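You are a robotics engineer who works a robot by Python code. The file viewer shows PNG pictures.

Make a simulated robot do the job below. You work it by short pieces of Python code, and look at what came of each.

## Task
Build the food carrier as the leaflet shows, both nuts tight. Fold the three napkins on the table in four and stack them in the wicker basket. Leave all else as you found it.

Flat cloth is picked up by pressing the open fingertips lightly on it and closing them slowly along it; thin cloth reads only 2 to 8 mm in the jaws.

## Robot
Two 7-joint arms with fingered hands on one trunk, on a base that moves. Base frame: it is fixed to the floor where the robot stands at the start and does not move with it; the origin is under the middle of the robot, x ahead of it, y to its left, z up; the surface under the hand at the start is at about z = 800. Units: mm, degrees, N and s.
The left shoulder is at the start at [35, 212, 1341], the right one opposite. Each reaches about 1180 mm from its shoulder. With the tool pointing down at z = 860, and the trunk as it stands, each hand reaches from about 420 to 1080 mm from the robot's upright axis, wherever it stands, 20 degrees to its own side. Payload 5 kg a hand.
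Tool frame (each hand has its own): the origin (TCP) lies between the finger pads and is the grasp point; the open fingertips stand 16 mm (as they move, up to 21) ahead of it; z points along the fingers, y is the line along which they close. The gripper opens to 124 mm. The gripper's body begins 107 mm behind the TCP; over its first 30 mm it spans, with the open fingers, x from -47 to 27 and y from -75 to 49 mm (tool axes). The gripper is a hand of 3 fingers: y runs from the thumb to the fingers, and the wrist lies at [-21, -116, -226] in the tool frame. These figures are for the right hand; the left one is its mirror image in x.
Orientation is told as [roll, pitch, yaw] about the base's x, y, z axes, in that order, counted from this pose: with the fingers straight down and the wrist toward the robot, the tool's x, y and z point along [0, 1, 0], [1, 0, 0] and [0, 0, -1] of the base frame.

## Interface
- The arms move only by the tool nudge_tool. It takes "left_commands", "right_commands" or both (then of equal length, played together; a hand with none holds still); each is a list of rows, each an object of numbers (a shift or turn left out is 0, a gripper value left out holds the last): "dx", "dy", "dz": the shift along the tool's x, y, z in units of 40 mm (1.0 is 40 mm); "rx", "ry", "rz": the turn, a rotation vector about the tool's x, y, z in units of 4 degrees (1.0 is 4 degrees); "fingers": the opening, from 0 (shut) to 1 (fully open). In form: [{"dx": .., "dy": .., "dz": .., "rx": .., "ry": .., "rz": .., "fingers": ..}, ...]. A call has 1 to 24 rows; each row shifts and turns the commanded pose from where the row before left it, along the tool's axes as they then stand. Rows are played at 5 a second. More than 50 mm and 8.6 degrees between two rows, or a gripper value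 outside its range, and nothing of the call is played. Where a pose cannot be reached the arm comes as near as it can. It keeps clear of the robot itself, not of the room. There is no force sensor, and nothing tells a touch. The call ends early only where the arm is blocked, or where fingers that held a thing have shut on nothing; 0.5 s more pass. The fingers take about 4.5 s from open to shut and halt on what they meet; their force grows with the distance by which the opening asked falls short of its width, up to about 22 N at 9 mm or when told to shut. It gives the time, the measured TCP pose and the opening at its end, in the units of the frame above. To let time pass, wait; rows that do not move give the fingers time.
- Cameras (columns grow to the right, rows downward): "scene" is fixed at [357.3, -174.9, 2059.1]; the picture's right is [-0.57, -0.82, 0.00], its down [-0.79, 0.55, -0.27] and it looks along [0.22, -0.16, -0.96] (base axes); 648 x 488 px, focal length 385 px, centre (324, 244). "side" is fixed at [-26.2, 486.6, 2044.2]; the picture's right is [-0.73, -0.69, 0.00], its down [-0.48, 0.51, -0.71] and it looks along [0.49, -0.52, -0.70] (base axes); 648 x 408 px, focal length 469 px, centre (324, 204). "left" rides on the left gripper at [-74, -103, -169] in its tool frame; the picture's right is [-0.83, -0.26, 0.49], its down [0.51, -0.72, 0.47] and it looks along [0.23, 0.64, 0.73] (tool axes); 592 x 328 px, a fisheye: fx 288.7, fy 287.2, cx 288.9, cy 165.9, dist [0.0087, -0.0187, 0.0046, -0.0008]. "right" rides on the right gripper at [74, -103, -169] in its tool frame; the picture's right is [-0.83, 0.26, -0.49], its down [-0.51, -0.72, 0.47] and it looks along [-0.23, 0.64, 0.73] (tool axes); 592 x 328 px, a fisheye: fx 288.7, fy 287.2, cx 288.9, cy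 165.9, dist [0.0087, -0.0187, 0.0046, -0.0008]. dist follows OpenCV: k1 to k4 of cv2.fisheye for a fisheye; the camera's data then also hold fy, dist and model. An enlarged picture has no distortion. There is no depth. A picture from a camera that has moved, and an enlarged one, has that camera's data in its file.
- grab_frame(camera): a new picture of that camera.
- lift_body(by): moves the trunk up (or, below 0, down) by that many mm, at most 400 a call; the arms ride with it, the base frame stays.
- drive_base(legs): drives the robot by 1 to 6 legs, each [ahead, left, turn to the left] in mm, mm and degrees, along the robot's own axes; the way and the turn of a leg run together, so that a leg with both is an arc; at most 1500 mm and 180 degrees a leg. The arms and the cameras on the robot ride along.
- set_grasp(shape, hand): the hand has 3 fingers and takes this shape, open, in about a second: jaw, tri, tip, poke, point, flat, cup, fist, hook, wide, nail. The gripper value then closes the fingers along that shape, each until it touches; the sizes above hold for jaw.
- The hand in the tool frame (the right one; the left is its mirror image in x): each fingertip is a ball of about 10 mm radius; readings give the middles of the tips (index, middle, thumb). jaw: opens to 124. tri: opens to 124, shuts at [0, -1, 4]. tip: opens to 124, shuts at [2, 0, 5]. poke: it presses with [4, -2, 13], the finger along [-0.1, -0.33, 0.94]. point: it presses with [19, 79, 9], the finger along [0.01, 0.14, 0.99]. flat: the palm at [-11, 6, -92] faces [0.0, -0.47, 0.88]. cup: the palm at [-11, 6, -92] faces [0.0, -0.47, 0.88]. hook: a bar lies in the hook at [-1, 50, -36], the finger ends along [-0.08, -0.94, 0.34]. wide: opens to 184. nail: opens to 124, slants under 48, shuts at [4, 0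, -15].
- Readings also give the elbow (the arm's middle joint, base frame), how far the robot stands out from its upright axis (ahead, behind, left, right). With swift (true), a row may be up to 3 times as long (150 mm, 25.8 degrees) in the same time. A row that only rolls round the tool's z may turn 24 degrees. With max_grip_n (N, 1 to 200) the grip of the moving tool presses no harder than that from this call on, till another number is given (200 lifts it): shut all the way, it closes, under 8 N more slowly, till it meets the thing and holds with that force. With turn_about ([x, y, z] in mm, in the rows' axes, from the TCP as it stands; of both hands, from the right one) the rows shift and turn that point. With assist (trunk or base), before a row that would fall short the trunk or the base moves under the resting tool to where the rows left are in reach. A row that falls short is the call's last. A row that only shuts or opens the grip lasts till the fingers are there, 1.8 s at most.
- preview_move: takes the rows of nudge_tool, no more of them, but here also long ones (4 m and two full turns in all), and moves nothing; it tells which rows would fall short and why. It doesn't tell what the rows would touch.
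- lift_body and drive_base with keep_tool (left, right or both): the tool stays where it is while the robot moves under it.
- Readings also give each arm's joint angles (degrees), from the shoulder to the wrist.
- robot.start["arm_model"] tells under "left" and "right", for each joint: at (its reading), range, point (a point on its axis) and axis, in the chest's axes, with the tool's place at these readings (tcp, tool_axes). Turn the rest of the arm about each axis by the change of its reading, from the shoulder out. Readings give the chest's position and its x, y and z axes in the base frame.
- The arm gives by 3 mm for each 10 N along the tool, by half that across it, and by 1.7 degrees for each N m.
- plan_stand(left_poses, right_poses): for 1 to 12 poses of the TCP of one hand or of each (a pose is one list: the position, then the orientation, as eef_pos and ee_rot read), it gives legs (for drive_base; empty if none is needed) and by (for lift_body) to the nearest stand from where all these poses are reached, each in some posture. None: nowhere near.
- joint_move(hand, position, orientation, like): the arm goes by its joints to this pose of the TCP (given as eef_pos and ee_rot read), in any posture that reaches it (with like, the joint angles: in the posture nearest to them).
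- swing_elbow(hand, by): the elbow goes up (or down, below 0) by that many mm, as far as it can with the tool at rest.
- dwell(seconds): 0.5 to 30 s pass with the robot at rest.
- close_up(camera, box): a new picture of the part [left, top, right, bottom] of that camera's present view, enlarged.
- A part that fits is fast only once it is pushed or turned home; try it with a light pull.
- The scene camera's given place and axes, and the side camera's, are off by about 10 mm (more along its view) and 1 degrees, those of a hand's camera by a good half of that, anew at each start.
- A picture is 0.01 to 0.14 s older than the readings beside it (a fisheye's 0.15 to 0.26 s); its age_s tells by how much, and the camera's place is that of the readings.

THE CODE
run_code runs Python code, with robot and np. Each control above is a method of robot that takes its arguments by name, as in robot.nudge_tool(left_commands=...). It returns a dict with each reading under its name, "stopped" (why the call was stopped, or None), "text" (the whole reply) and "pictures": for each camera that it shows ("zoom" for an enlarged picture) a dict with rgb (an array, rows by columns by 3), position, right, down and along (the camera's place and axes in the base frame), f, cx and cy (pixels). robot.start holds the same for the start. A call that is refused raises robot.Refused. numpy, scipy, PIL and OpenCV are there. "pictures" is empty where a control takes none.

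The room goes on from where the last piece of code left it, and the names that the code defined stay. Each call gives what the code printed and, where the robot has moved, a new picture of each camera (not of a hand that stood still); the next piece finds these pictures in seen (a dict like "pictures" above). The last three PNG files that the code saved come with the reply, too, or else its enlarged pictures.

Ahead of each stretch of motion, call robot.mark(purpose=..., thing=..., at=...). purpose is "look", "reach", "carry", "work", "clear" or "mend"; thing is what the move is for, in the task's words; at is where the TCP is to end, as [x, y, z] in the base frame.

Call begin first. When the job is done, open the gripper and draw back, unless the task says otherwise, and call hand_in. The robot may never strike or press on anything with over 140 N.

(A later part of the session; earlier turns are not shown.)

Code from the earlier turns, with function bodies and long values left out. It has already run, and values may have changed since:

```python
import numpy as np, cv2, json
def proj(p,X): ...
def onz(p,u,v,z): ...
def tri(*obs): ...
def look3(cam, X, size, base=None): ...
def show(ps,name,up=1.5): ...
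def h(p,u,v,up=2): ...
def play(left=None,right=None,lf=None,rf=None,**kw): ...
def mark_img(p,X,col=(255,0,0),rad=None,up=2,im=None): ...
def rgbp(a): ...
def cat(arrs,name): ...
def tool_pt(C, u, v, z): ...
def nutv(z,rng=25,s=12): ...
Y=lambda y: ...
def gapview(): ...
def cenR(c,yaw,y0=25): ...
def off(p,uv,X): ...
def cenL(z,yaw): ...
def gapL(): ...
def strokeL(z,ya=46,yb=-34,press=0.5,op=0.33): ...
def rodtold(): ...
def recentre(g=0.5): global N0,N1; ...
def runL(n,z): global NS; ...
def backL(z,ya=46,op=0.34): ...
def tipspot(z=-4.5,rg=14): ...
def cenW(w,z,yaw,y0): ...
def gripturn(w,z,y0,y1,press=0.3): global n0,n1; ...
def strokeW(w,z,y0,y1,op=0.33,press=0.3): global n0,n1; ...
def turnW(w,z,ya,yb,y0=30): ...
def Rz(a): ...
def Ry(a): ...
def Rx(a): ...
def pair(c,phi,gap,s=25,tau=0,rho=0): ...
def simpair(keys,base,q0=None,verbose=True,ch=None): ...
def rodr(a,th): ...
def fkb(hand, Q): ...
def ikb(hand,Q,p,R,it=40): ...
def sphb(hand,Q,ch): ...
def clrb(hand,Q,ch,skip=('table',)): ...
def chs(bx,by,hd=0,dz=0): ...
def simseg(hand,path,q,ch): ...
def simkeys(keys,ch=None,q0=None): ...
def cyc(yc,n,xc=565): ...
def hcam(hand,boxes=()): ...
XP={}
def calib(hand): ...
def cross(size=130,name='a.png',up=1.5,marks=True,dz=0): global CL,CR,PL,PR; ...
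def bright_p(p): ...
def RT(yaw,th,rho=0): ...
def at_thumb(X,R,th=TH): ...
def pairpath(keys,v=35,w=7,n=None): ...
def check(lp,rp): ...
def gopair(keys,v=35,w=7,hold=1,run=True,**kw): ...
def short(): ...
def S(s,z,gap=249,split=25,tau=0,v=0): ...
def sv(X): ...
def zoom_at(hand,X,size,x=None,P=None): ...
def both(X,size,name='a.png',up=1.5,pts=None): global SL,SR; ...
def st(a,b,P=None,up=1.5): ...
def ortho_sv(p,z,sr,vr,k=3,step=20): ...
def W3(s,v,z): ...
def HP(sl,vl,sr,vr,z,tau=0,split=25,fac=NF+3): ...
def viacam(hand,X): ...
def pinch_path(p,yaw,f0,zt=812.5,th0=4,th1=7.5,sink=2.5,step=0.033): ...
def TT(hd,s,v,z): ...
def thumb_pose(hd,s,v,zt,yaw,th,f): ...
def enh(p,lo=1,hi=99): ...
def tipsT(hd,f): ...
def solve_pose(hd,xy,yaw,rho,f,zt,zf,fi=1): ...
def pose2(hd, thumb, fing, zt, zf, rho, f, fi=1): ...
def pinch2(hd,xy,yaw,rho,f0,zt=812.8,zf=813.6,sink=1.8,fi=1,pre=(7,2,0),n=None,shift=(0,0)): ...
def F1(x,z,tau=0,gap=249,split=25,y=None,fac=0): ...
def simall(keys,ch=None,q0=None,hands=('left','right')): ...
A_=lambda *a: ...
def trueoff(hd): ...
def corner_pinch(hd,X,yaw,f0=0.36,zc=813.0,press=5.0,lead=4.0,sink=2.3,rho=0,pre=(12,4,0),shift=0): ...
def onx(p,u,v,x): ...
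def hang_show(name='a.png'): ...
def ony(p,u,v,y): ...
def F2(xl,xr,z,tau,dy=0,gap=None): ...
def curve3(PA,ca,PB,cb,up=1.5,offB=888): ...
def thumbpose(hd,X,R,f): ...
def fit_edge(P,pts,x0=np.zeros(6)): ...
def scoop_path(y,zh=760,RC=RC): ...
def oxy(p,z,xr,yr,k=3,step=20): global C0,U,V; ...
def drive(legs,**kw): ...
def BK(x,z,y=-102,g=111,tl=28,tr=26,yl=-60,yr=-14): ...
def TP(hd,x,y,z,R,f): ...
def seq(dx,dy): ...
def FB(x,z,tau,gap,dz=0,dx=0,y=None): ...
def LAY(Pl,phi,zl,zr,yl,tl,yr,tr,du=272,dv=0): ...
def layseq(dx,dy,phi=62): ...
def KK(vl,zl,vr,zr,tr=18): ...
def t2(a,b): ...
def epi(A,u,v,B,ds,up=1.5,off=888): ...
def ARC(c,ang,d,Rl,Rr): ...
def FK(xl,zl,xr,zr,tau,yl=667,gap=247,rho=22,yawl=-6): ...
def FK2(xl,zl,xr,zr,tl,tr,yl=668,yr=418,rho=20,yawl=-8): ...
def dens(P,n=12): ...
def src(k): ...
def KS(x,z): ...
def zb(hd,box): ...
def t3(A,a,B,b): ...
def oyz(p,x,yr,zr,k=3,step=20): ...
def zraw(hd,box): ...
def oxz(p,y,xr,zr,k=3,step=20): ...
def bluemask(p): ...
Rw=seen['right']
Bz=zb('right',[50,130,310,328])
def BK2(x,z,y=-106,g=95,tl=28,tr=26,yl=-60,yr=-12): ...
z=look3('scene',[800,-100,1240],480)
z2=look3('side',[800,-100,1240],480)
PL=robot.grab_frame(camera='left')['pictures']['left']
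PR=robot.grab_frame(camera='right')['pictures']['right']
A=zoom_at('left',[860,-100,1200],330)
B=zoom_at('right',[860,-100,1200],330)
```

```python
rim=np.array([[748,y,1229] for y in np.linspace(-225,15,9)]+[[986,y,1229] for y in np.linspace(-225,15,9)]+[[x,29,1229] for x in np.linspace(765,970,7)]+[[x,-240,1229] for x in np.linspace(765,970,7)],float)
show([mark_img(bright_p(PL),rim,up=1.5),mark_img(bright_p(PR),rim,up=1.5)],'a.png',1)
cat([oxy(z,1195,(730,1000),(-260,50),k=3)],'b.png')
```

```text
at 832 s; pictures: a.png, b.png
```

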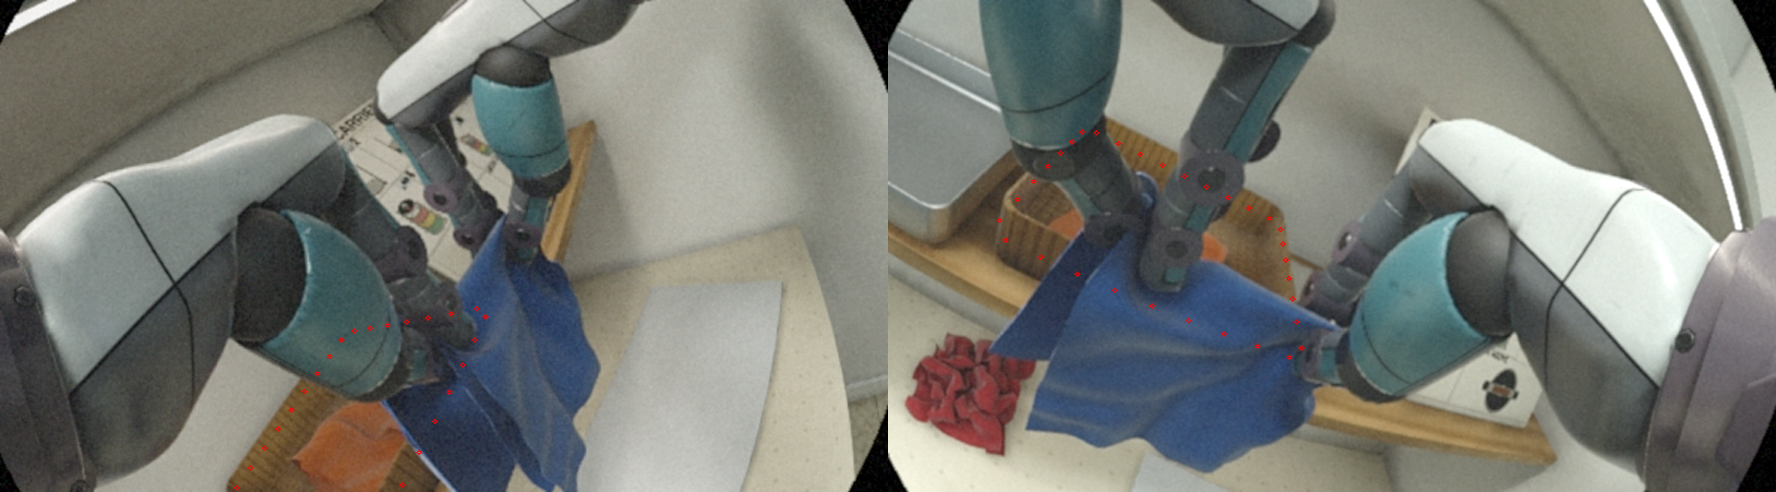

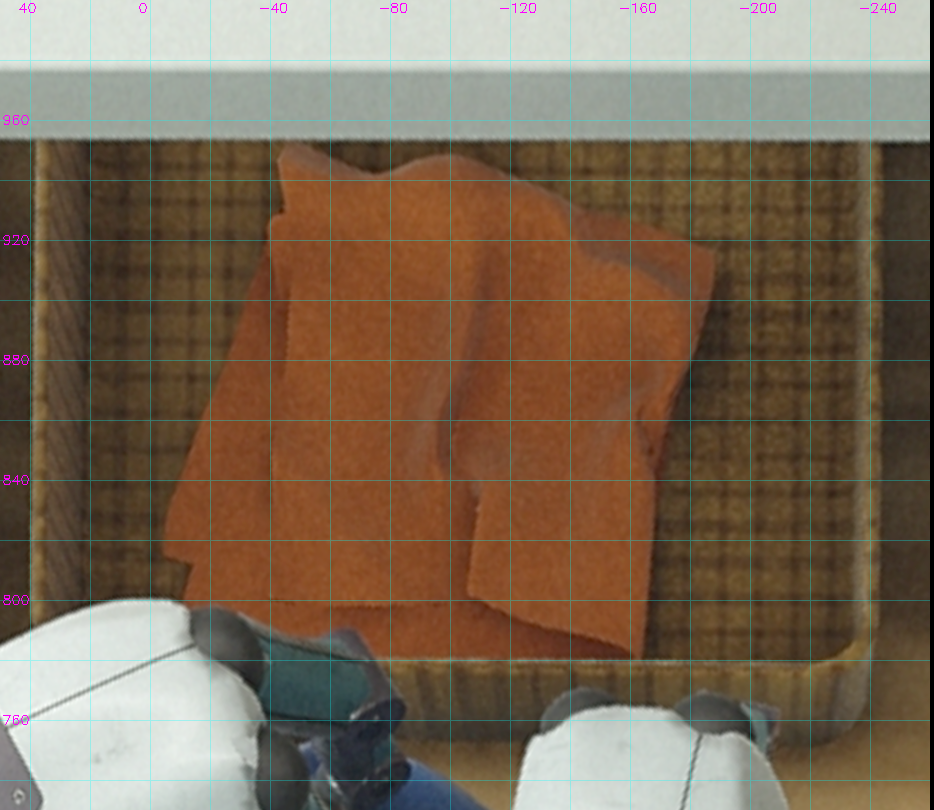

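```python
robot.mark(purpose='carry',thing='blue napkin',at=[920,-150,1232])
K=lambda x,z:BK2(x,z,y=-104,g=92)
gopair([K(658,1312),K(675,1284),K(760,1277),K(850,1272),K(893,1258),K(916,1242)],v=18,hold=2)
z2=look3('side',[860,-100,1210],340)
A=zoom_at('left',[860,-100,1200],230); B=zoom_at('right',[860,-100,1200],230); show([bright_p(A),bright_p(B)],'b.png',1.5); show([bright_p(z2)],'a.png',1.3)
```

```text
rows 20
L err   0 clr   30 wallB   @19/20 mg  32 j4 q [106, 26, -84, 63, 122, -37, -39] E [461, 374, 1348]
R err   0 clr   59 wallB   @19/20 mg  16 j4 q [120, 32, -107, 87, 39, -63, 86] E [415, -452, 1441]
l [915.6, -57.1, 1242.4] [-0.1, -27.9, -60.0] w 0.0 E [ 460.  374. 1345.] tips [[-11.8, -2.8, 3.7], [15.9, 8.8, 7.5], [7.0, -7.7, 3.2]] | cmd [ 916.  -58. 1242.]
r [916.4, -148.9, 1234.1] [-0.1, -26.1, -12.0] w 0.0 E [ 415. -450. 1440.] tips [[10.6, 1.8, 4.8], [-15.8, 4.6, 5.6], [-1.1, -16.4, 4.7]] | cmd [ 916. -150. 1234.]
t 836.5
at 836 s; pictures: scene, right, left, side, b.png, a.png
```

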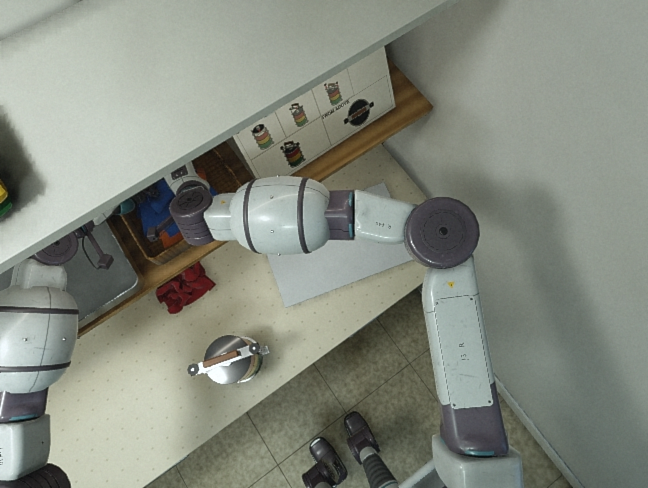

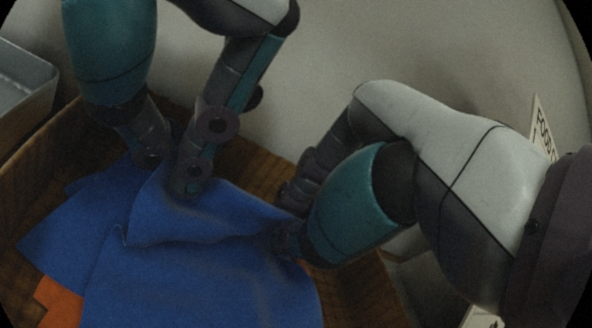

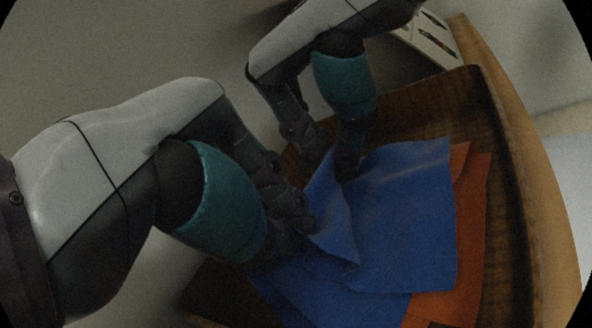

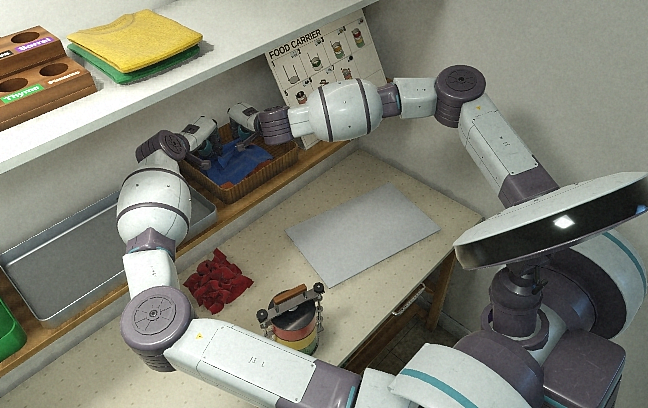

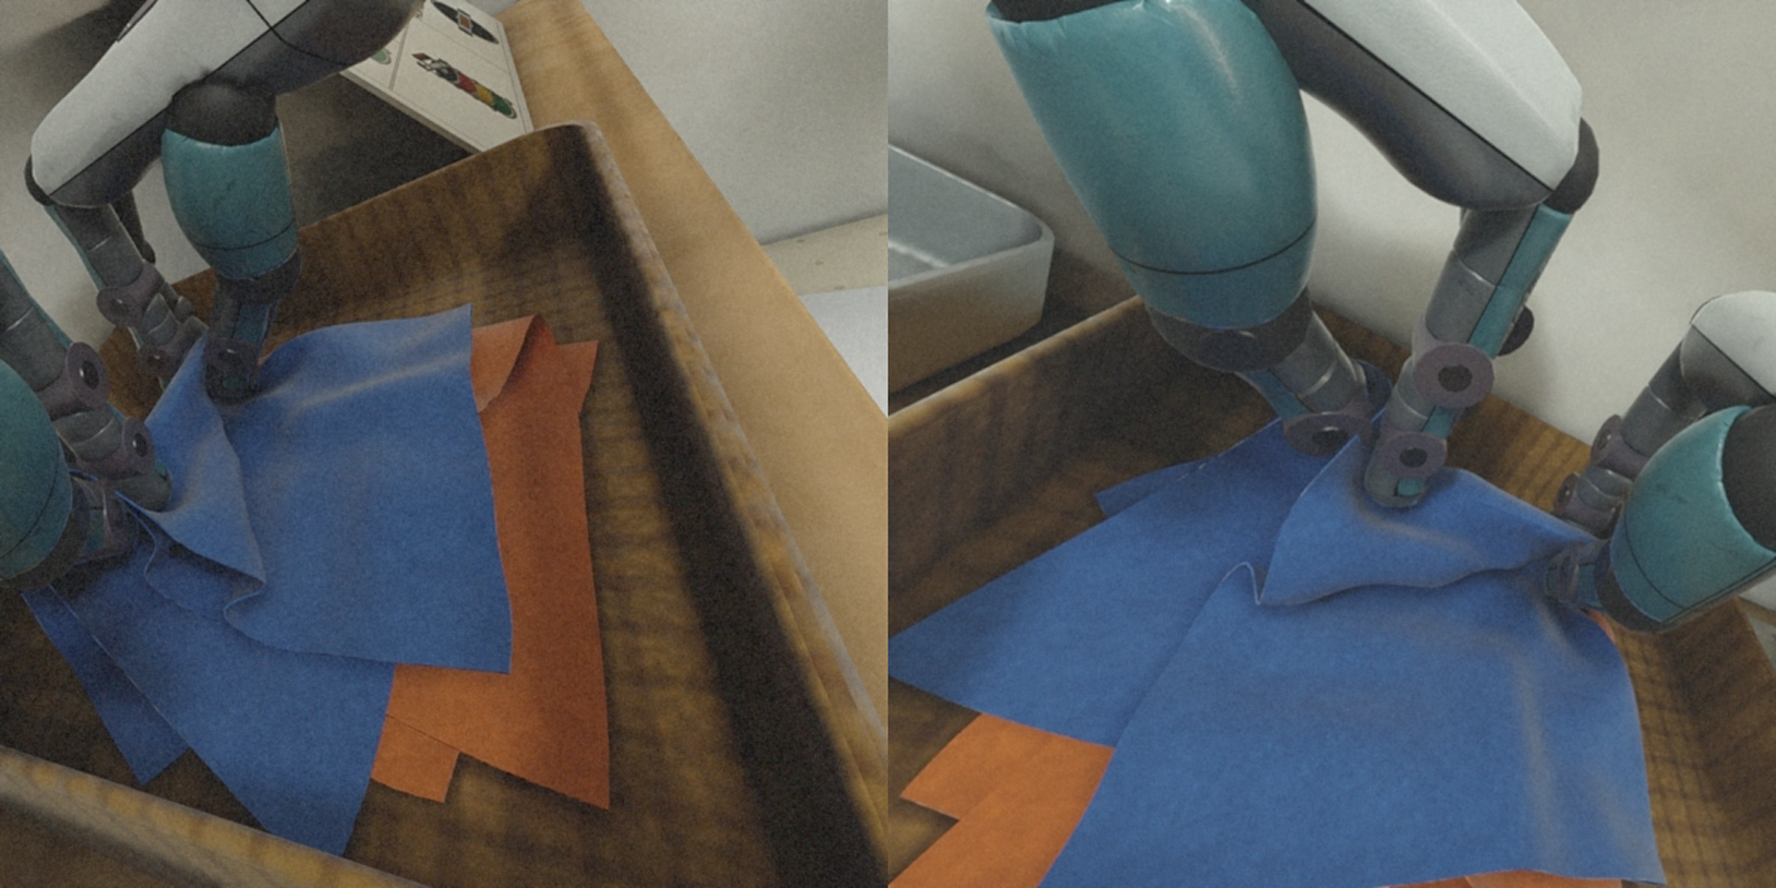

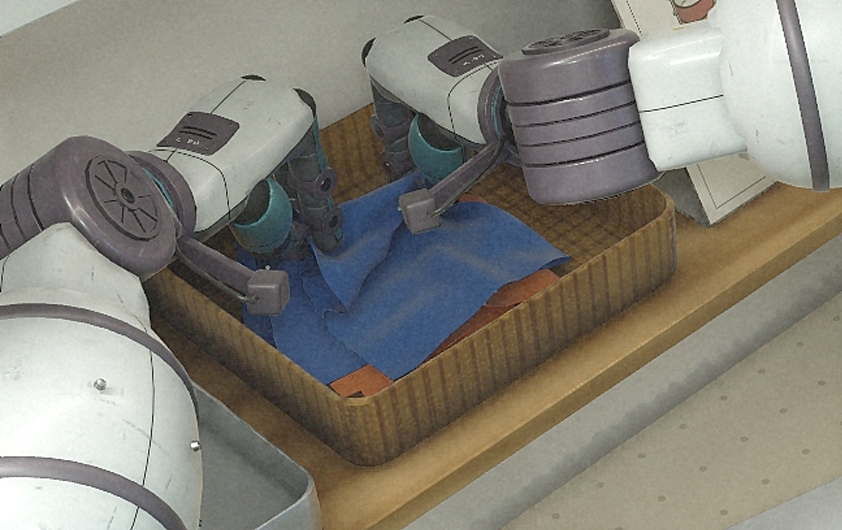

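```python
S1=(A,B)
Aw=zb('left',[200,318,500,328]); Bw=zb('right',[0,200,330,328])
XP0=dict(XP)
cat([oxy(Aw,1200,(750,990),(-240,50),k=3),oxy(Bw,1200,(750,990),(-240,50),k=3)],'a.png')
show([bright_p(Aw),bright_p(Bw)],'b.png',1.5)
```

```text
at 836 s; pictures: a.png, b.png
```

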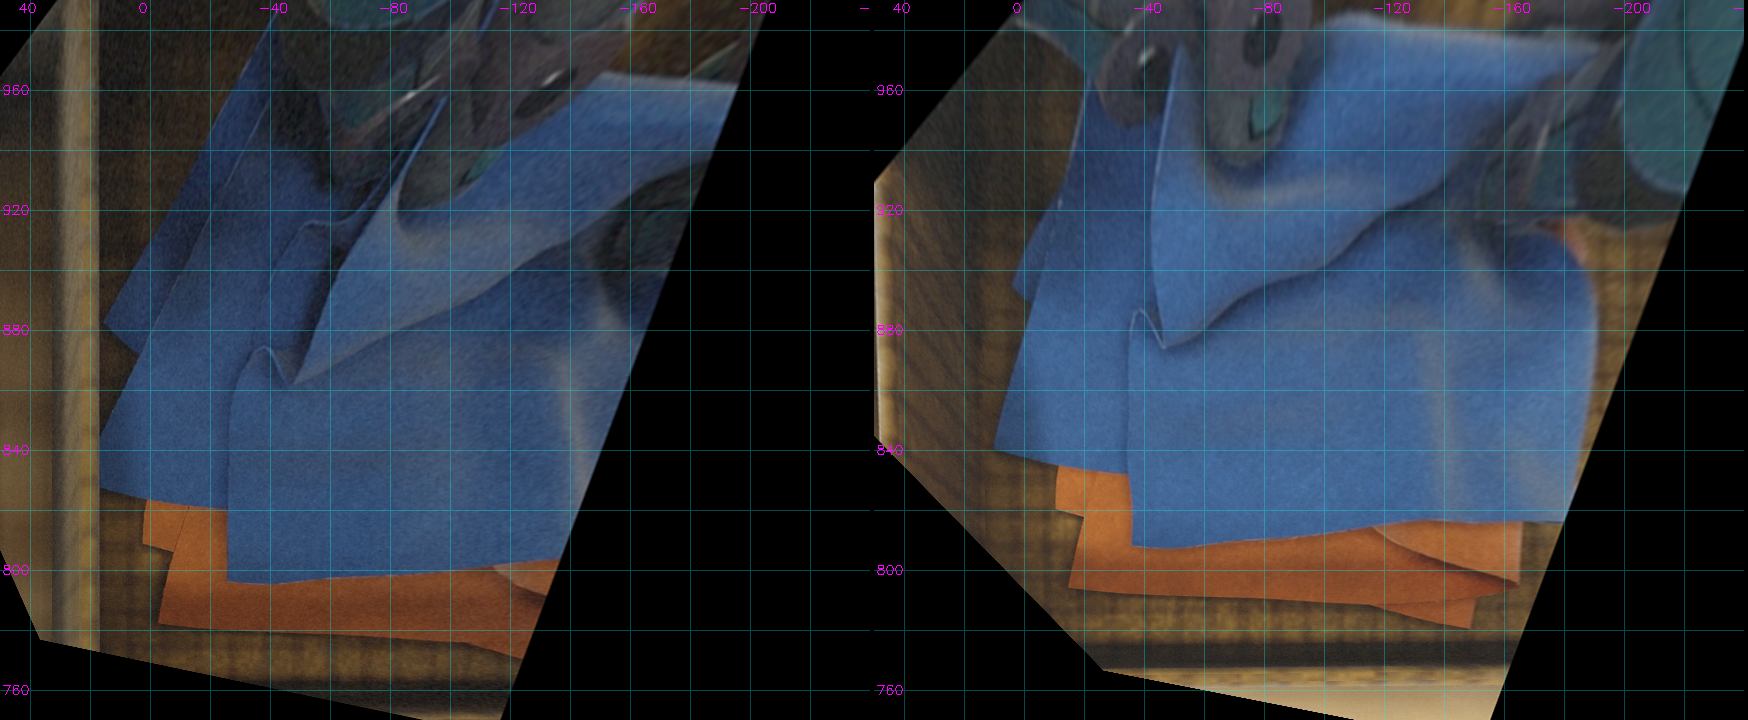

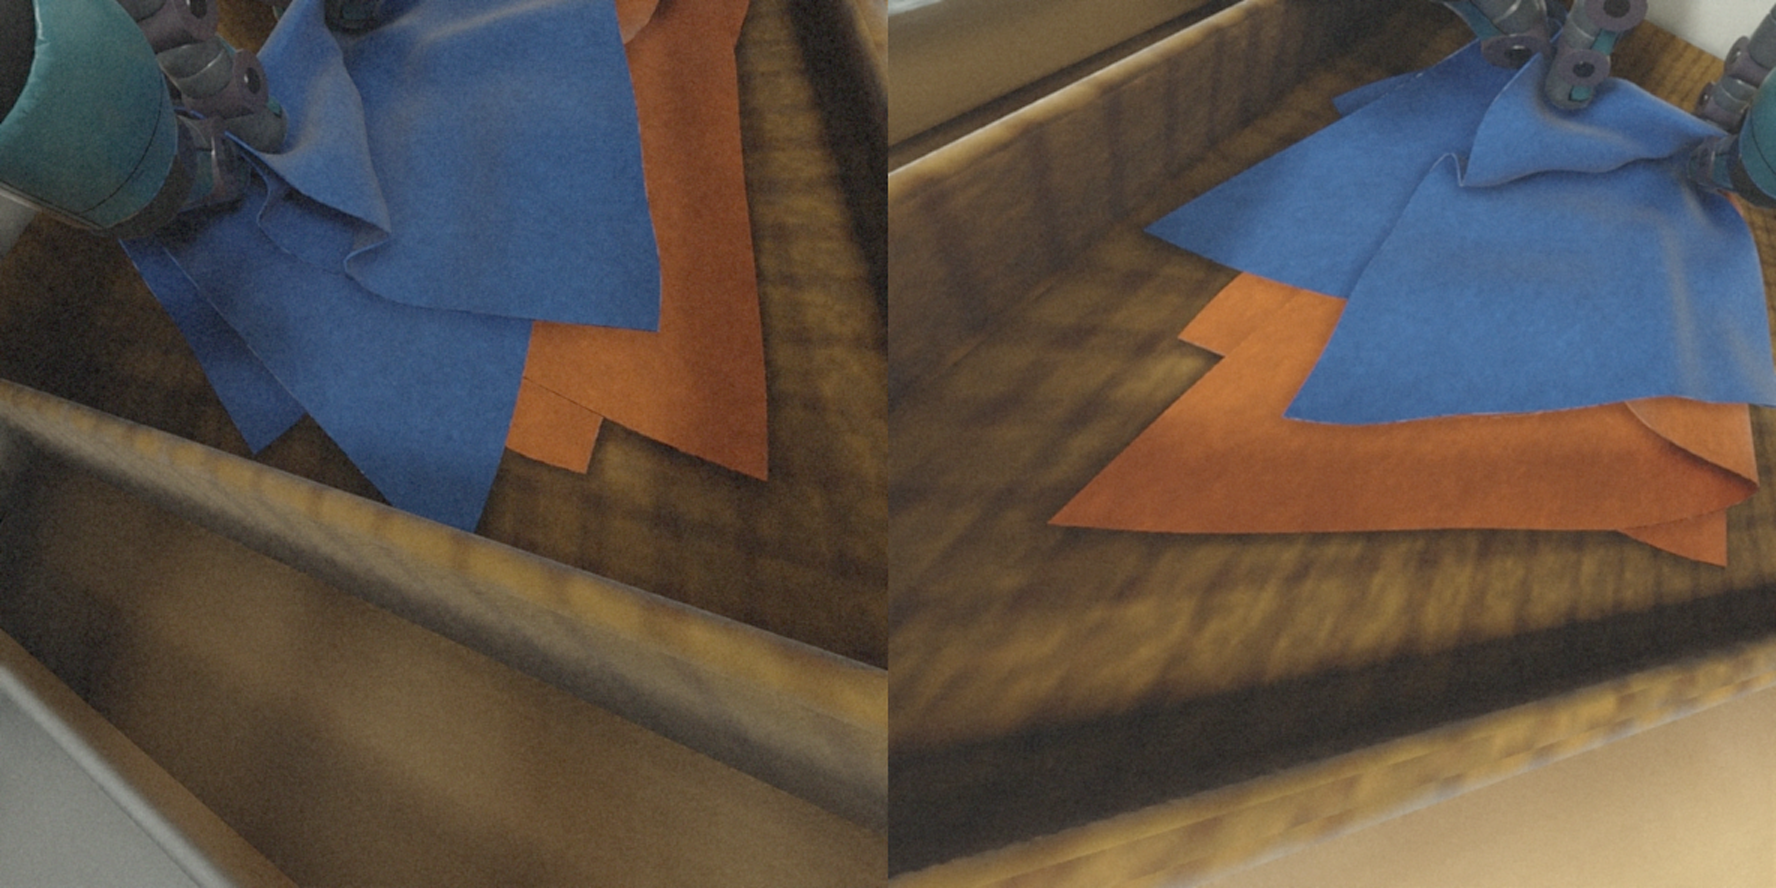

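```python
def avg_zoom(hd,X,size,n=4):
    Z=[zoom_at(hd,X,size) for _ in range(n)]; z=dict(Z[0]); z['rgb']=np.mean([q['rgb'] for q in Z],0).astype(np.uint8); return z
def gam(p,g=0.6,hi=99.5):
    a=p['rgb'].astype(float); a=a/np.percentile(a,hi); return np.clip(a**g*255,0,255).astype(np.uint8)
print(proj(seen['left'],np.array([[885,5,1195.]])),proj(seen['right'],np.array([[890,0,1195.]])))
A=zb('left',[255,322,335,328]); B=avg_zoom('right',[895,-5,1198],70)
A2=zb('left',[230,322,400,328])
show([gam(A2),gam(B)],'a.png',1.5)
```

```text
[[315.76 335.88]] [[ 66.89 206.98]]
at 836 s; pictures: a.png
```

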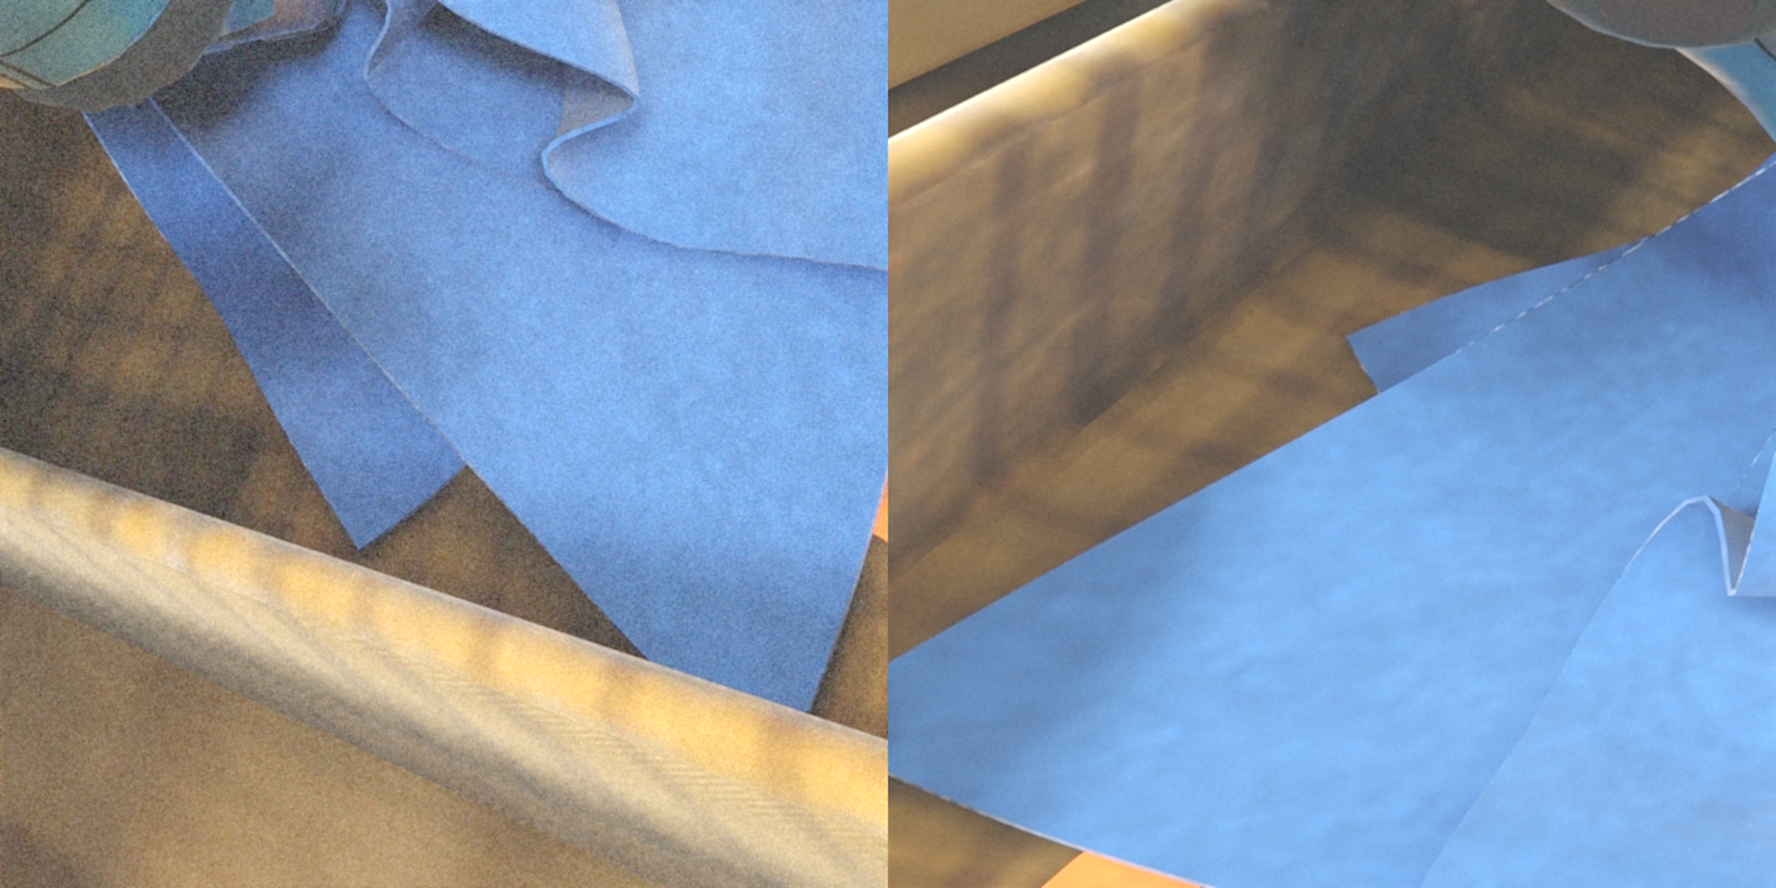

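```python
Xc=t3(A2,(360,547),B,(1347,335))
for z in(Xc[2],):
    P=[onz(A2,u/1.5,v/1.5,z) for u,v in((360,547),(290,440),(240,350),(465,468))]
    a=P[1]-P[0]; b=P[3]-P[0]; print(np.round(P,1),np.degrees(np.arccos(a@b/np.linalg.norm(a)/np.linalg.norm(b))))
    P=[onz(B,(u-888)/1.5,v/1.5,z) for u,v in((1347,335),(1440,298),(1378,392))]
    a=P[1]-P[0]; b=P[2]-P[0]; print(np.round(P,1),np.degrees(np.arccos(a@b/np.linalg.norm(a)/np.linalg.norm(b))))
print('L1',t3(Aw,(660,330),Bw,(1283,414)),'orange',t3(Aw,(767,480),Bw,(1048,523)))
```

```text
[ 900.9   10.5 1188.6] [6.6, 6.6]
[[ 892.2   12.3 1188.6]
 [ 910.7    2.3 1188.6]
 [ 927.9   -8.3 1188.6]
 [ 880.2    0.3 1188.6]] 106.65330724166022
[[ 909.9   11.4 1188.6]
 [ 921.1    6.7 1188.6]
 [ 902.3    4.  1188.6]] 113.2818608437131
[ 805.5  -34.3 1188.3] [6.5, 6.5]
[ 791.3  -10.5 1182.9] [6.4, 6.4]
L1 [ 805.48  -34.31 1188.27] orange [ 791.29  -10.5  1182.93]
at 836 s; pictures: none, as the robot has not moved
```

```python
K=lambda x,z:BK2(x,z,y=-104,g=92)
keys=[K(890,1290),K(850,1335),K(800,1352),K(700,1356),K(590,1352)]
simall([('k%d'%i,k) for i,k in enumerate(keys)])
```

```text
l k0      err   0 clr   43 wallB   @0/2 mg  43 j5 q [109, 29, -85, 69, 119, -37, -32] E [452, 394, 1375]
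l k1      err   0 clr   52 upshelf @2/3 mg  45 j5 q [114, 32, -87, 77, 117, -37, -24] E [435, 421, 1408]
l k2      err   0 clr   35 upshelf @1/2 mg  48 j5 q [118, 37, -90, 86, 114, -34, -16] E [414, 451, 1431]
l k3      err   0 clr   33 upshelf @1/4 mg  40 j4 q [125, 44, -97, 104, 104, -28, 1] E [369, 500, 1465]
l k4      err   0 clr   60 upshelf @0/4 mg  23 j4 q [133, 49, -103, 121, 89, -26, 24] E [322, 537, 1494]
r k0      err   0 clr   72 wallB   @0/2 mg  40 j3 q [124, 34, -106, 92, 42, -66, 84] E [400, -465, 1466]
r k1      err   0 clr   56 upshelf @2/3 mg  41 j3 q [128, 36, -104, 97, 45, -70, 83] E [380, -482, 1490]
r k2      err   0 clr   57 upshelf @0/2 mg  39 j4 q [130, 39, -104, 105, 47, -75, 85] E [360, -503, 1501]
r k3      err   0 clr   73 upshelf @0/4 mg  24 j4 q [134, 44, -103, 120, 48, -83, 90] E [325, -537, 1511]
r k4      err   0 clr  105 upshelf @0/4 mg   9 j4 q [137, 48, -101, 135, 52, -91, 96] E [294, -561, 1519]
at 836 s; pictures: none, as the robot has not moved
```

```python
robot.mark(purpose='mend',thing='blue napkin: even out the corners',at=[830,-150,1334])
gopair([K(890,1290),K(855,1328),K(830,1342)],v=14,hold=3)
A=zb('left',[200,318,440,328]); B=zb('right',[20,140,260,328]); show([gam(A,0.7),gam(B,0.7)],'a.png',1.5); S1=(A,B)
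z2=look3('side',[830,-80,1250],300); z=look3('scene',[830,-80,1250],300); show([bright_p(z),bright_p(z2)],'b.png',1.3)
```

```text
rows 11
L err   0 clr   33 wallB   @0/11 mg  43 j5 q [115, 34, -88, 81, 116, -35, -21] E [427, 434, 1417]
R err   0 clr   56 upshelf @10/11 mg  40 j3 q [129, 37, -104, 100, 46, -72, 84] E [372, -491, 1494]
l [829.3, -57.5, 1343.0] [-0.1, -28.0, -60.1] w 0.0 E [ 426.  434. 1418.] tips [[-11.8, -2.8, 3.7], [15.9, 8.8, 7.5], [7.0, -7.7, 3.2]] | cmd [ 830.  -58. 1342.]
r [829.7, -149.0, 1334.0] [0.0, -26.2, -12.1] w 0.0 E [ 372. -490. 1493.] tips [[10.6, 1.8, 4.8], [-15.8, 4.6, 5.6], [-1.1, -16.4, 4.7]] | cmd [ 830. -150. 1334.]
t 839.7
at 840 s; pictures: scene, right, left, side, a.png, b.png
```

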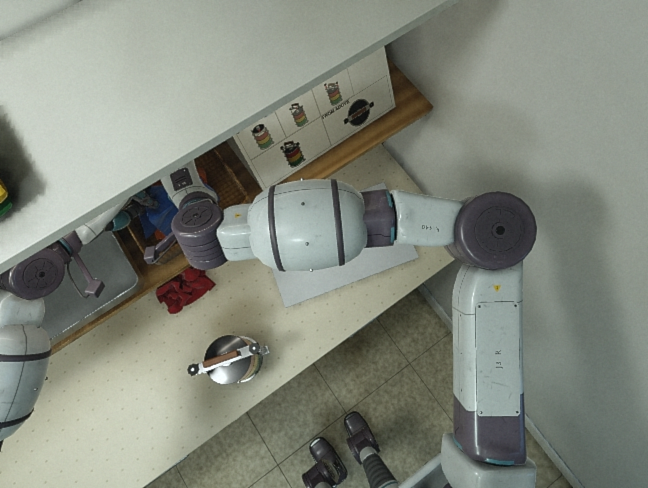

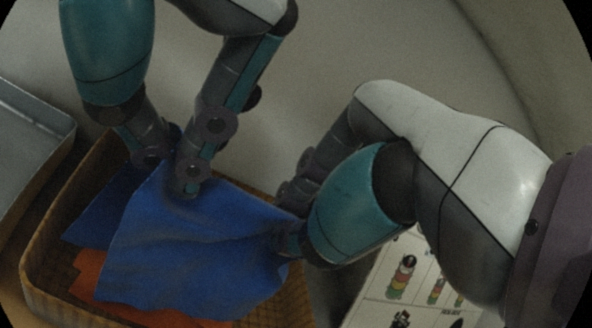

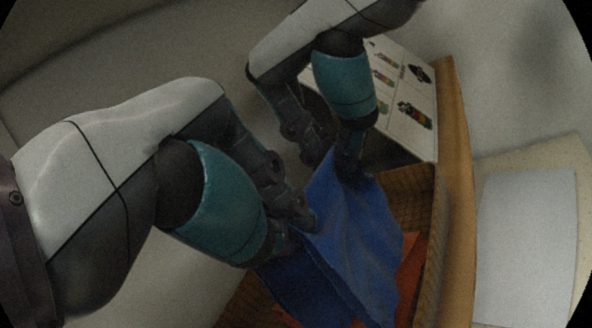

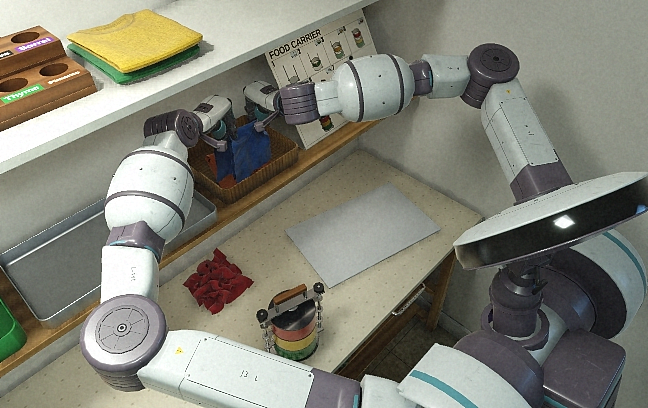

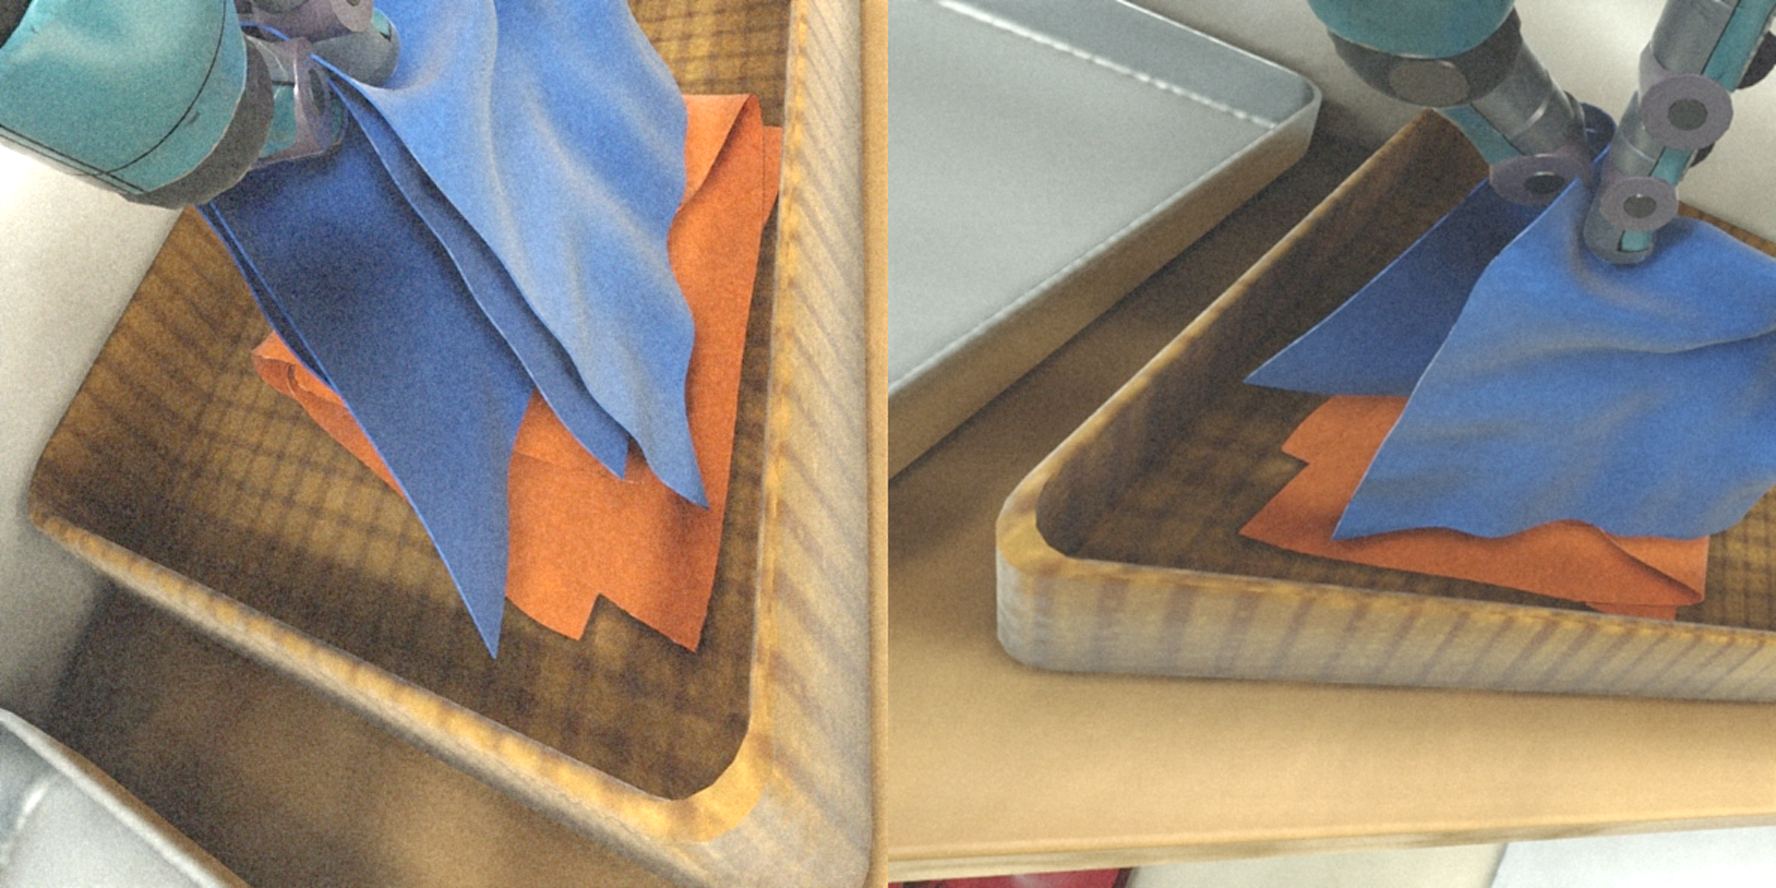

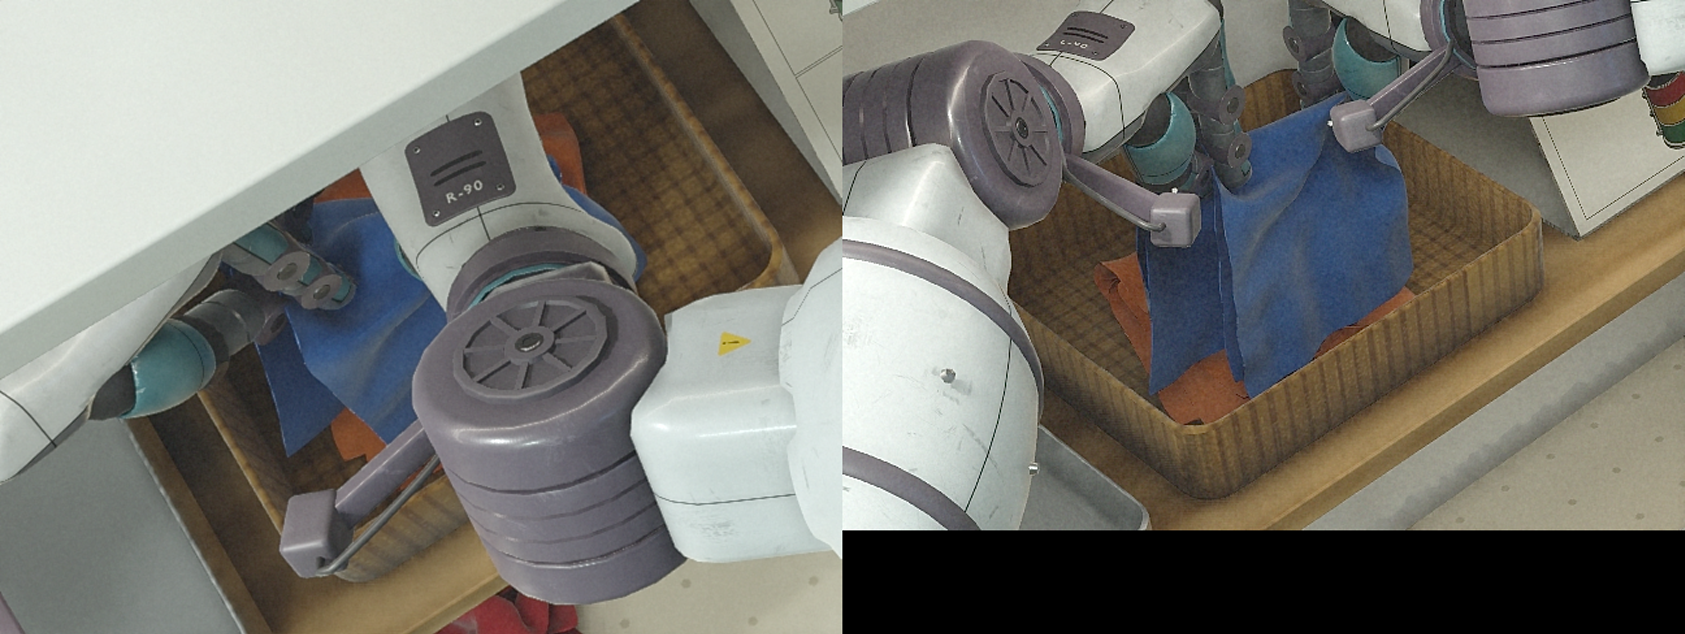

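```python
robot.mark(purpose='mend',thing='blue napkin: even out the corners',at=[665,-150,1268])
gopair([K(770,1335),K(710,1305),K(665,1276)],v=16,hold=3)
z2=look3('side',[740,-70,1240],260); z=look3('scene',[740,-70,1240],260); show([bright_p(z),bright_p(z2)],'b.png',1.3)
A=zb('left',[120,200,420,328]); B=zb('right',[40,60,300,320]); show([gam(A,0.7),gam(B,0.7)],'a.png',1.5); S1=(A,B)
```

```text
rows 13
L err   0 clr   45 upshelf @0/13 mg  32 j4 q [125, 46, -105, 112, 91, -20, 13] E [358, 515, 1454]
R err   0 clr   59 upshelf @0/13 mg  16 j4 q [129, 46, -106, 127, 40, -85, 97] E [330, -548, 1476]
l [664.8, -57.5, 1276.6] [-0.1, -28.0, -60.2] w 0.0 E [ 358.  515. 1458.] tips [[-11.8, -2.8, 3.7], [15.9, 8.8, 7.5], [7.0, -7.7, 3.2]] | cmd [ 665.  -58. 1276.]
r [665.2, -148.7, 1267.2] [0.0, -26.1, -12.1] w 0.0 E [ 331. -546. 1478.] tips [[10.6, 1.8, 4.8], [-15.8, 4.6, 5.6], [-1.1, -16.4, 4.7]] | cmd [ 665. -150. 1268.]
t 843.7
at 845 s; pictures: scene, right, left, side, b.png, a.png
```

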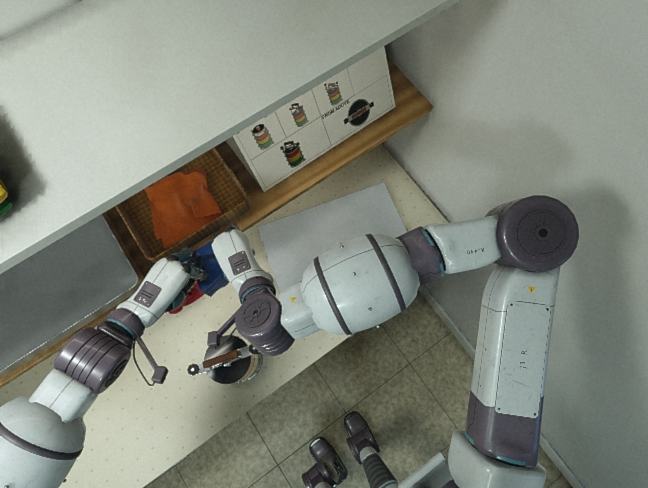

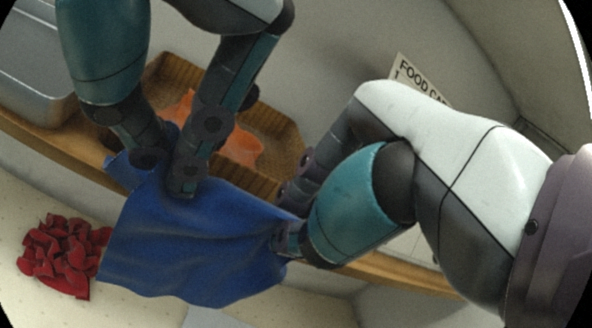

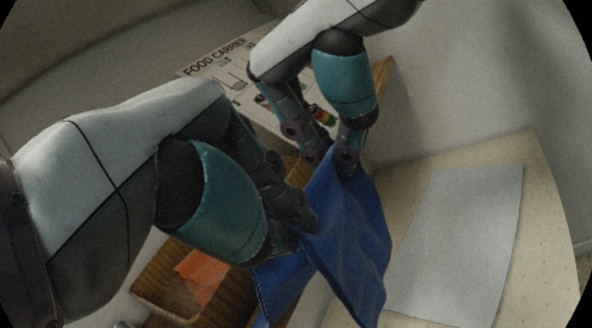

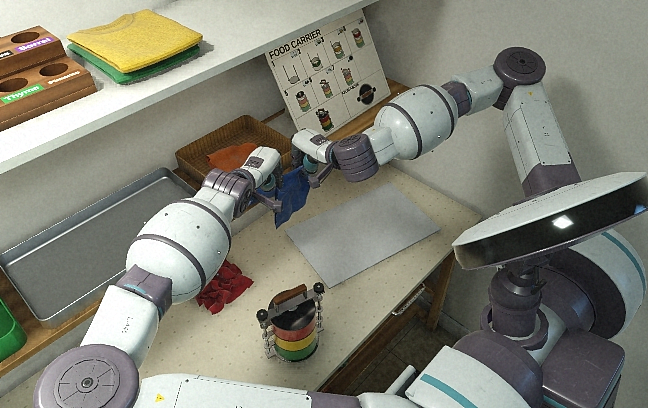

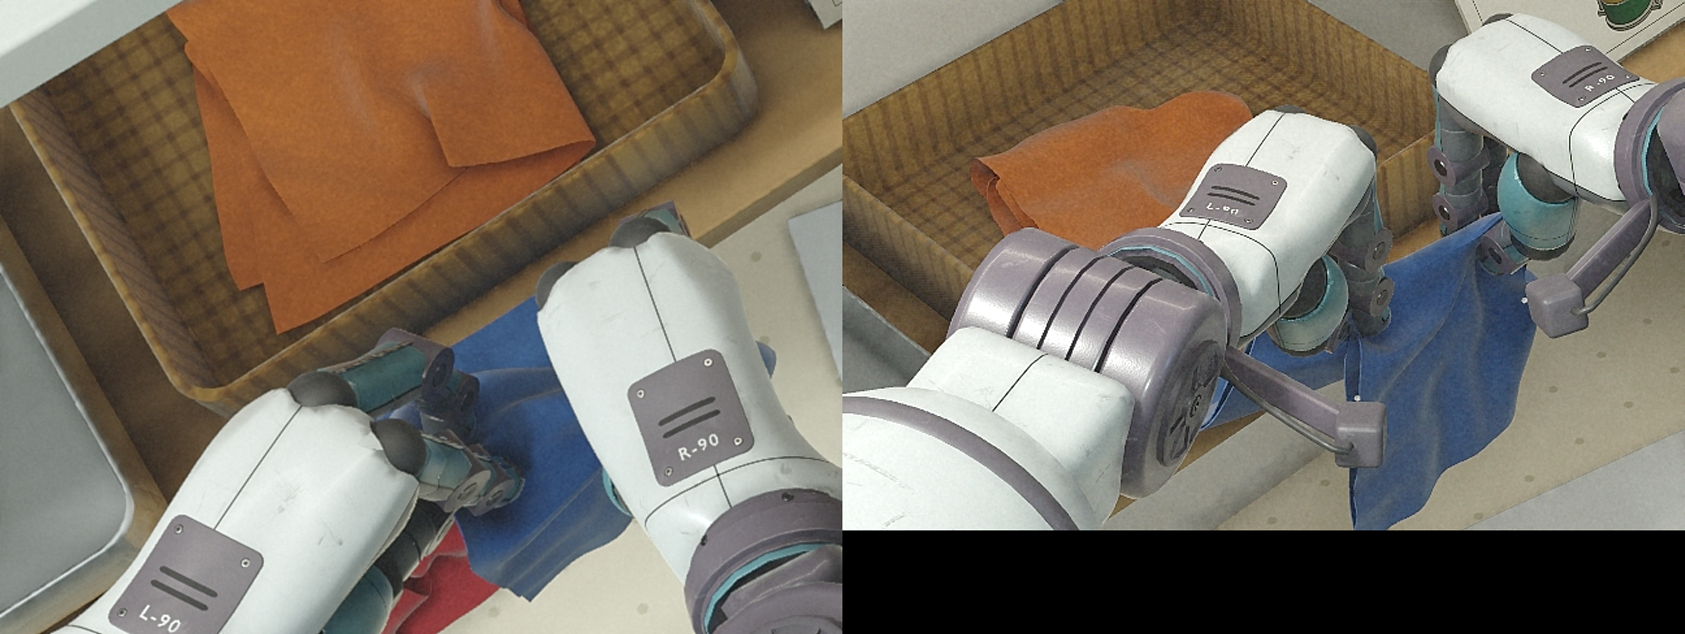

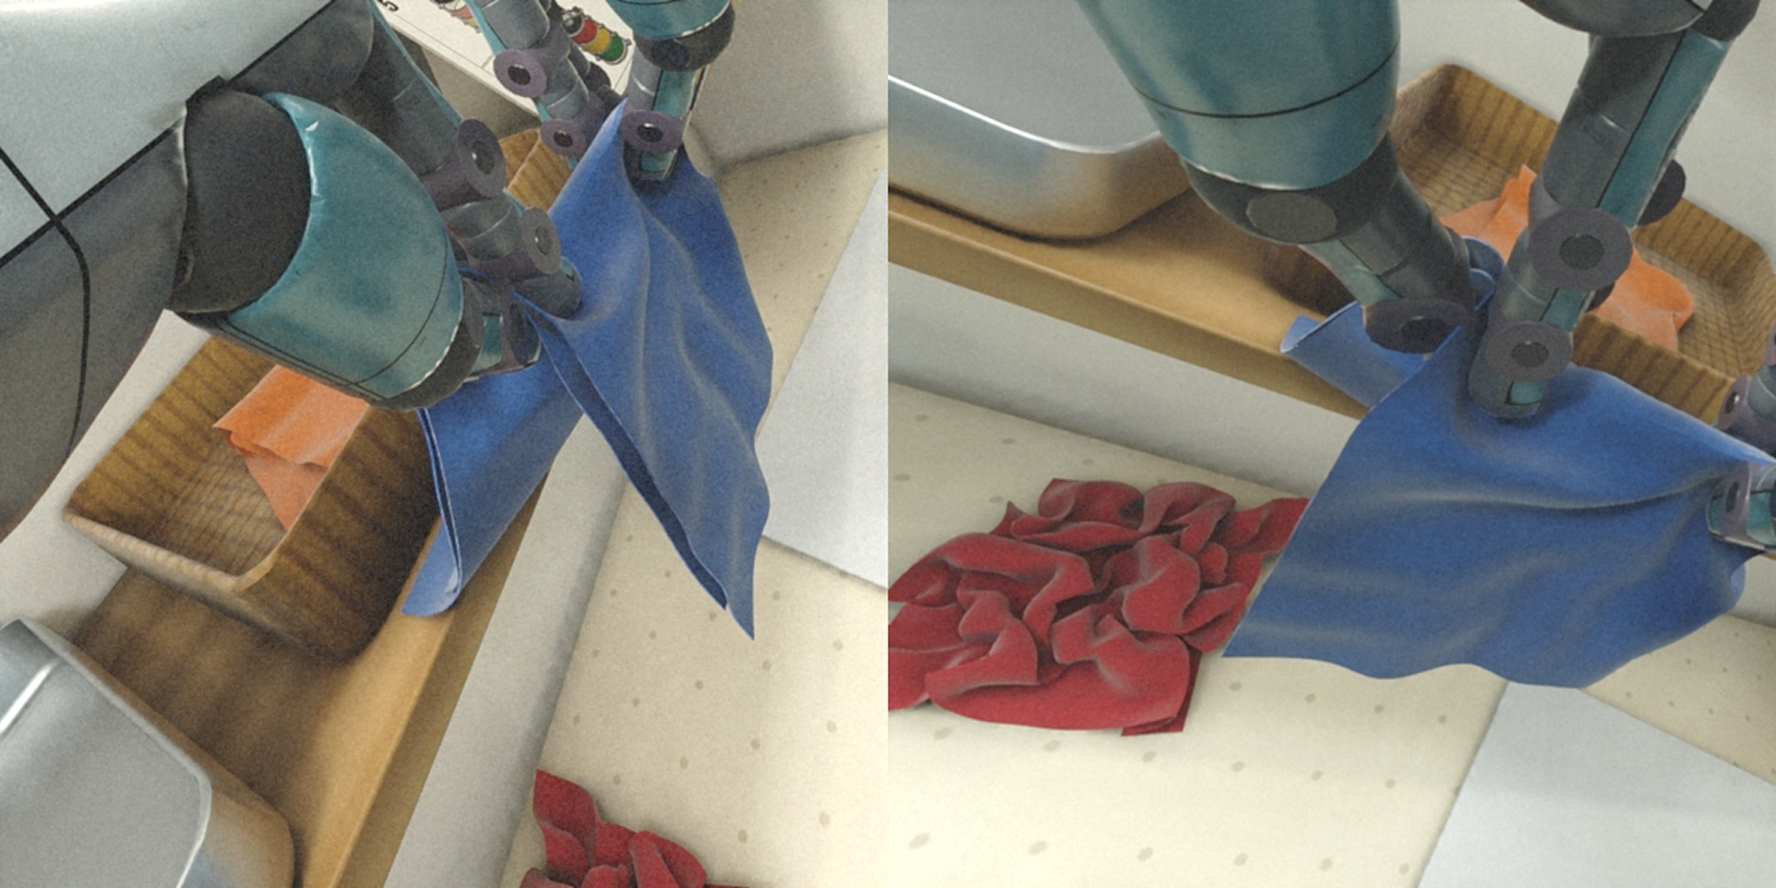

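```python
X=onz(S1[0],445/1.5,585/1.5,1190); print(X,proj(seen['left'],X[None]))
A=zb('left',[215,322,335,328]); A2=zb('left',[245,322,305,328]); show([gam(A,0.7),gam(A2,0.7)],'a.png',1.5)
```

```text
[ 719.82   -3.49 1190.  ] [[267.69 330.52]]
at 845 s; pictures: a.png
```

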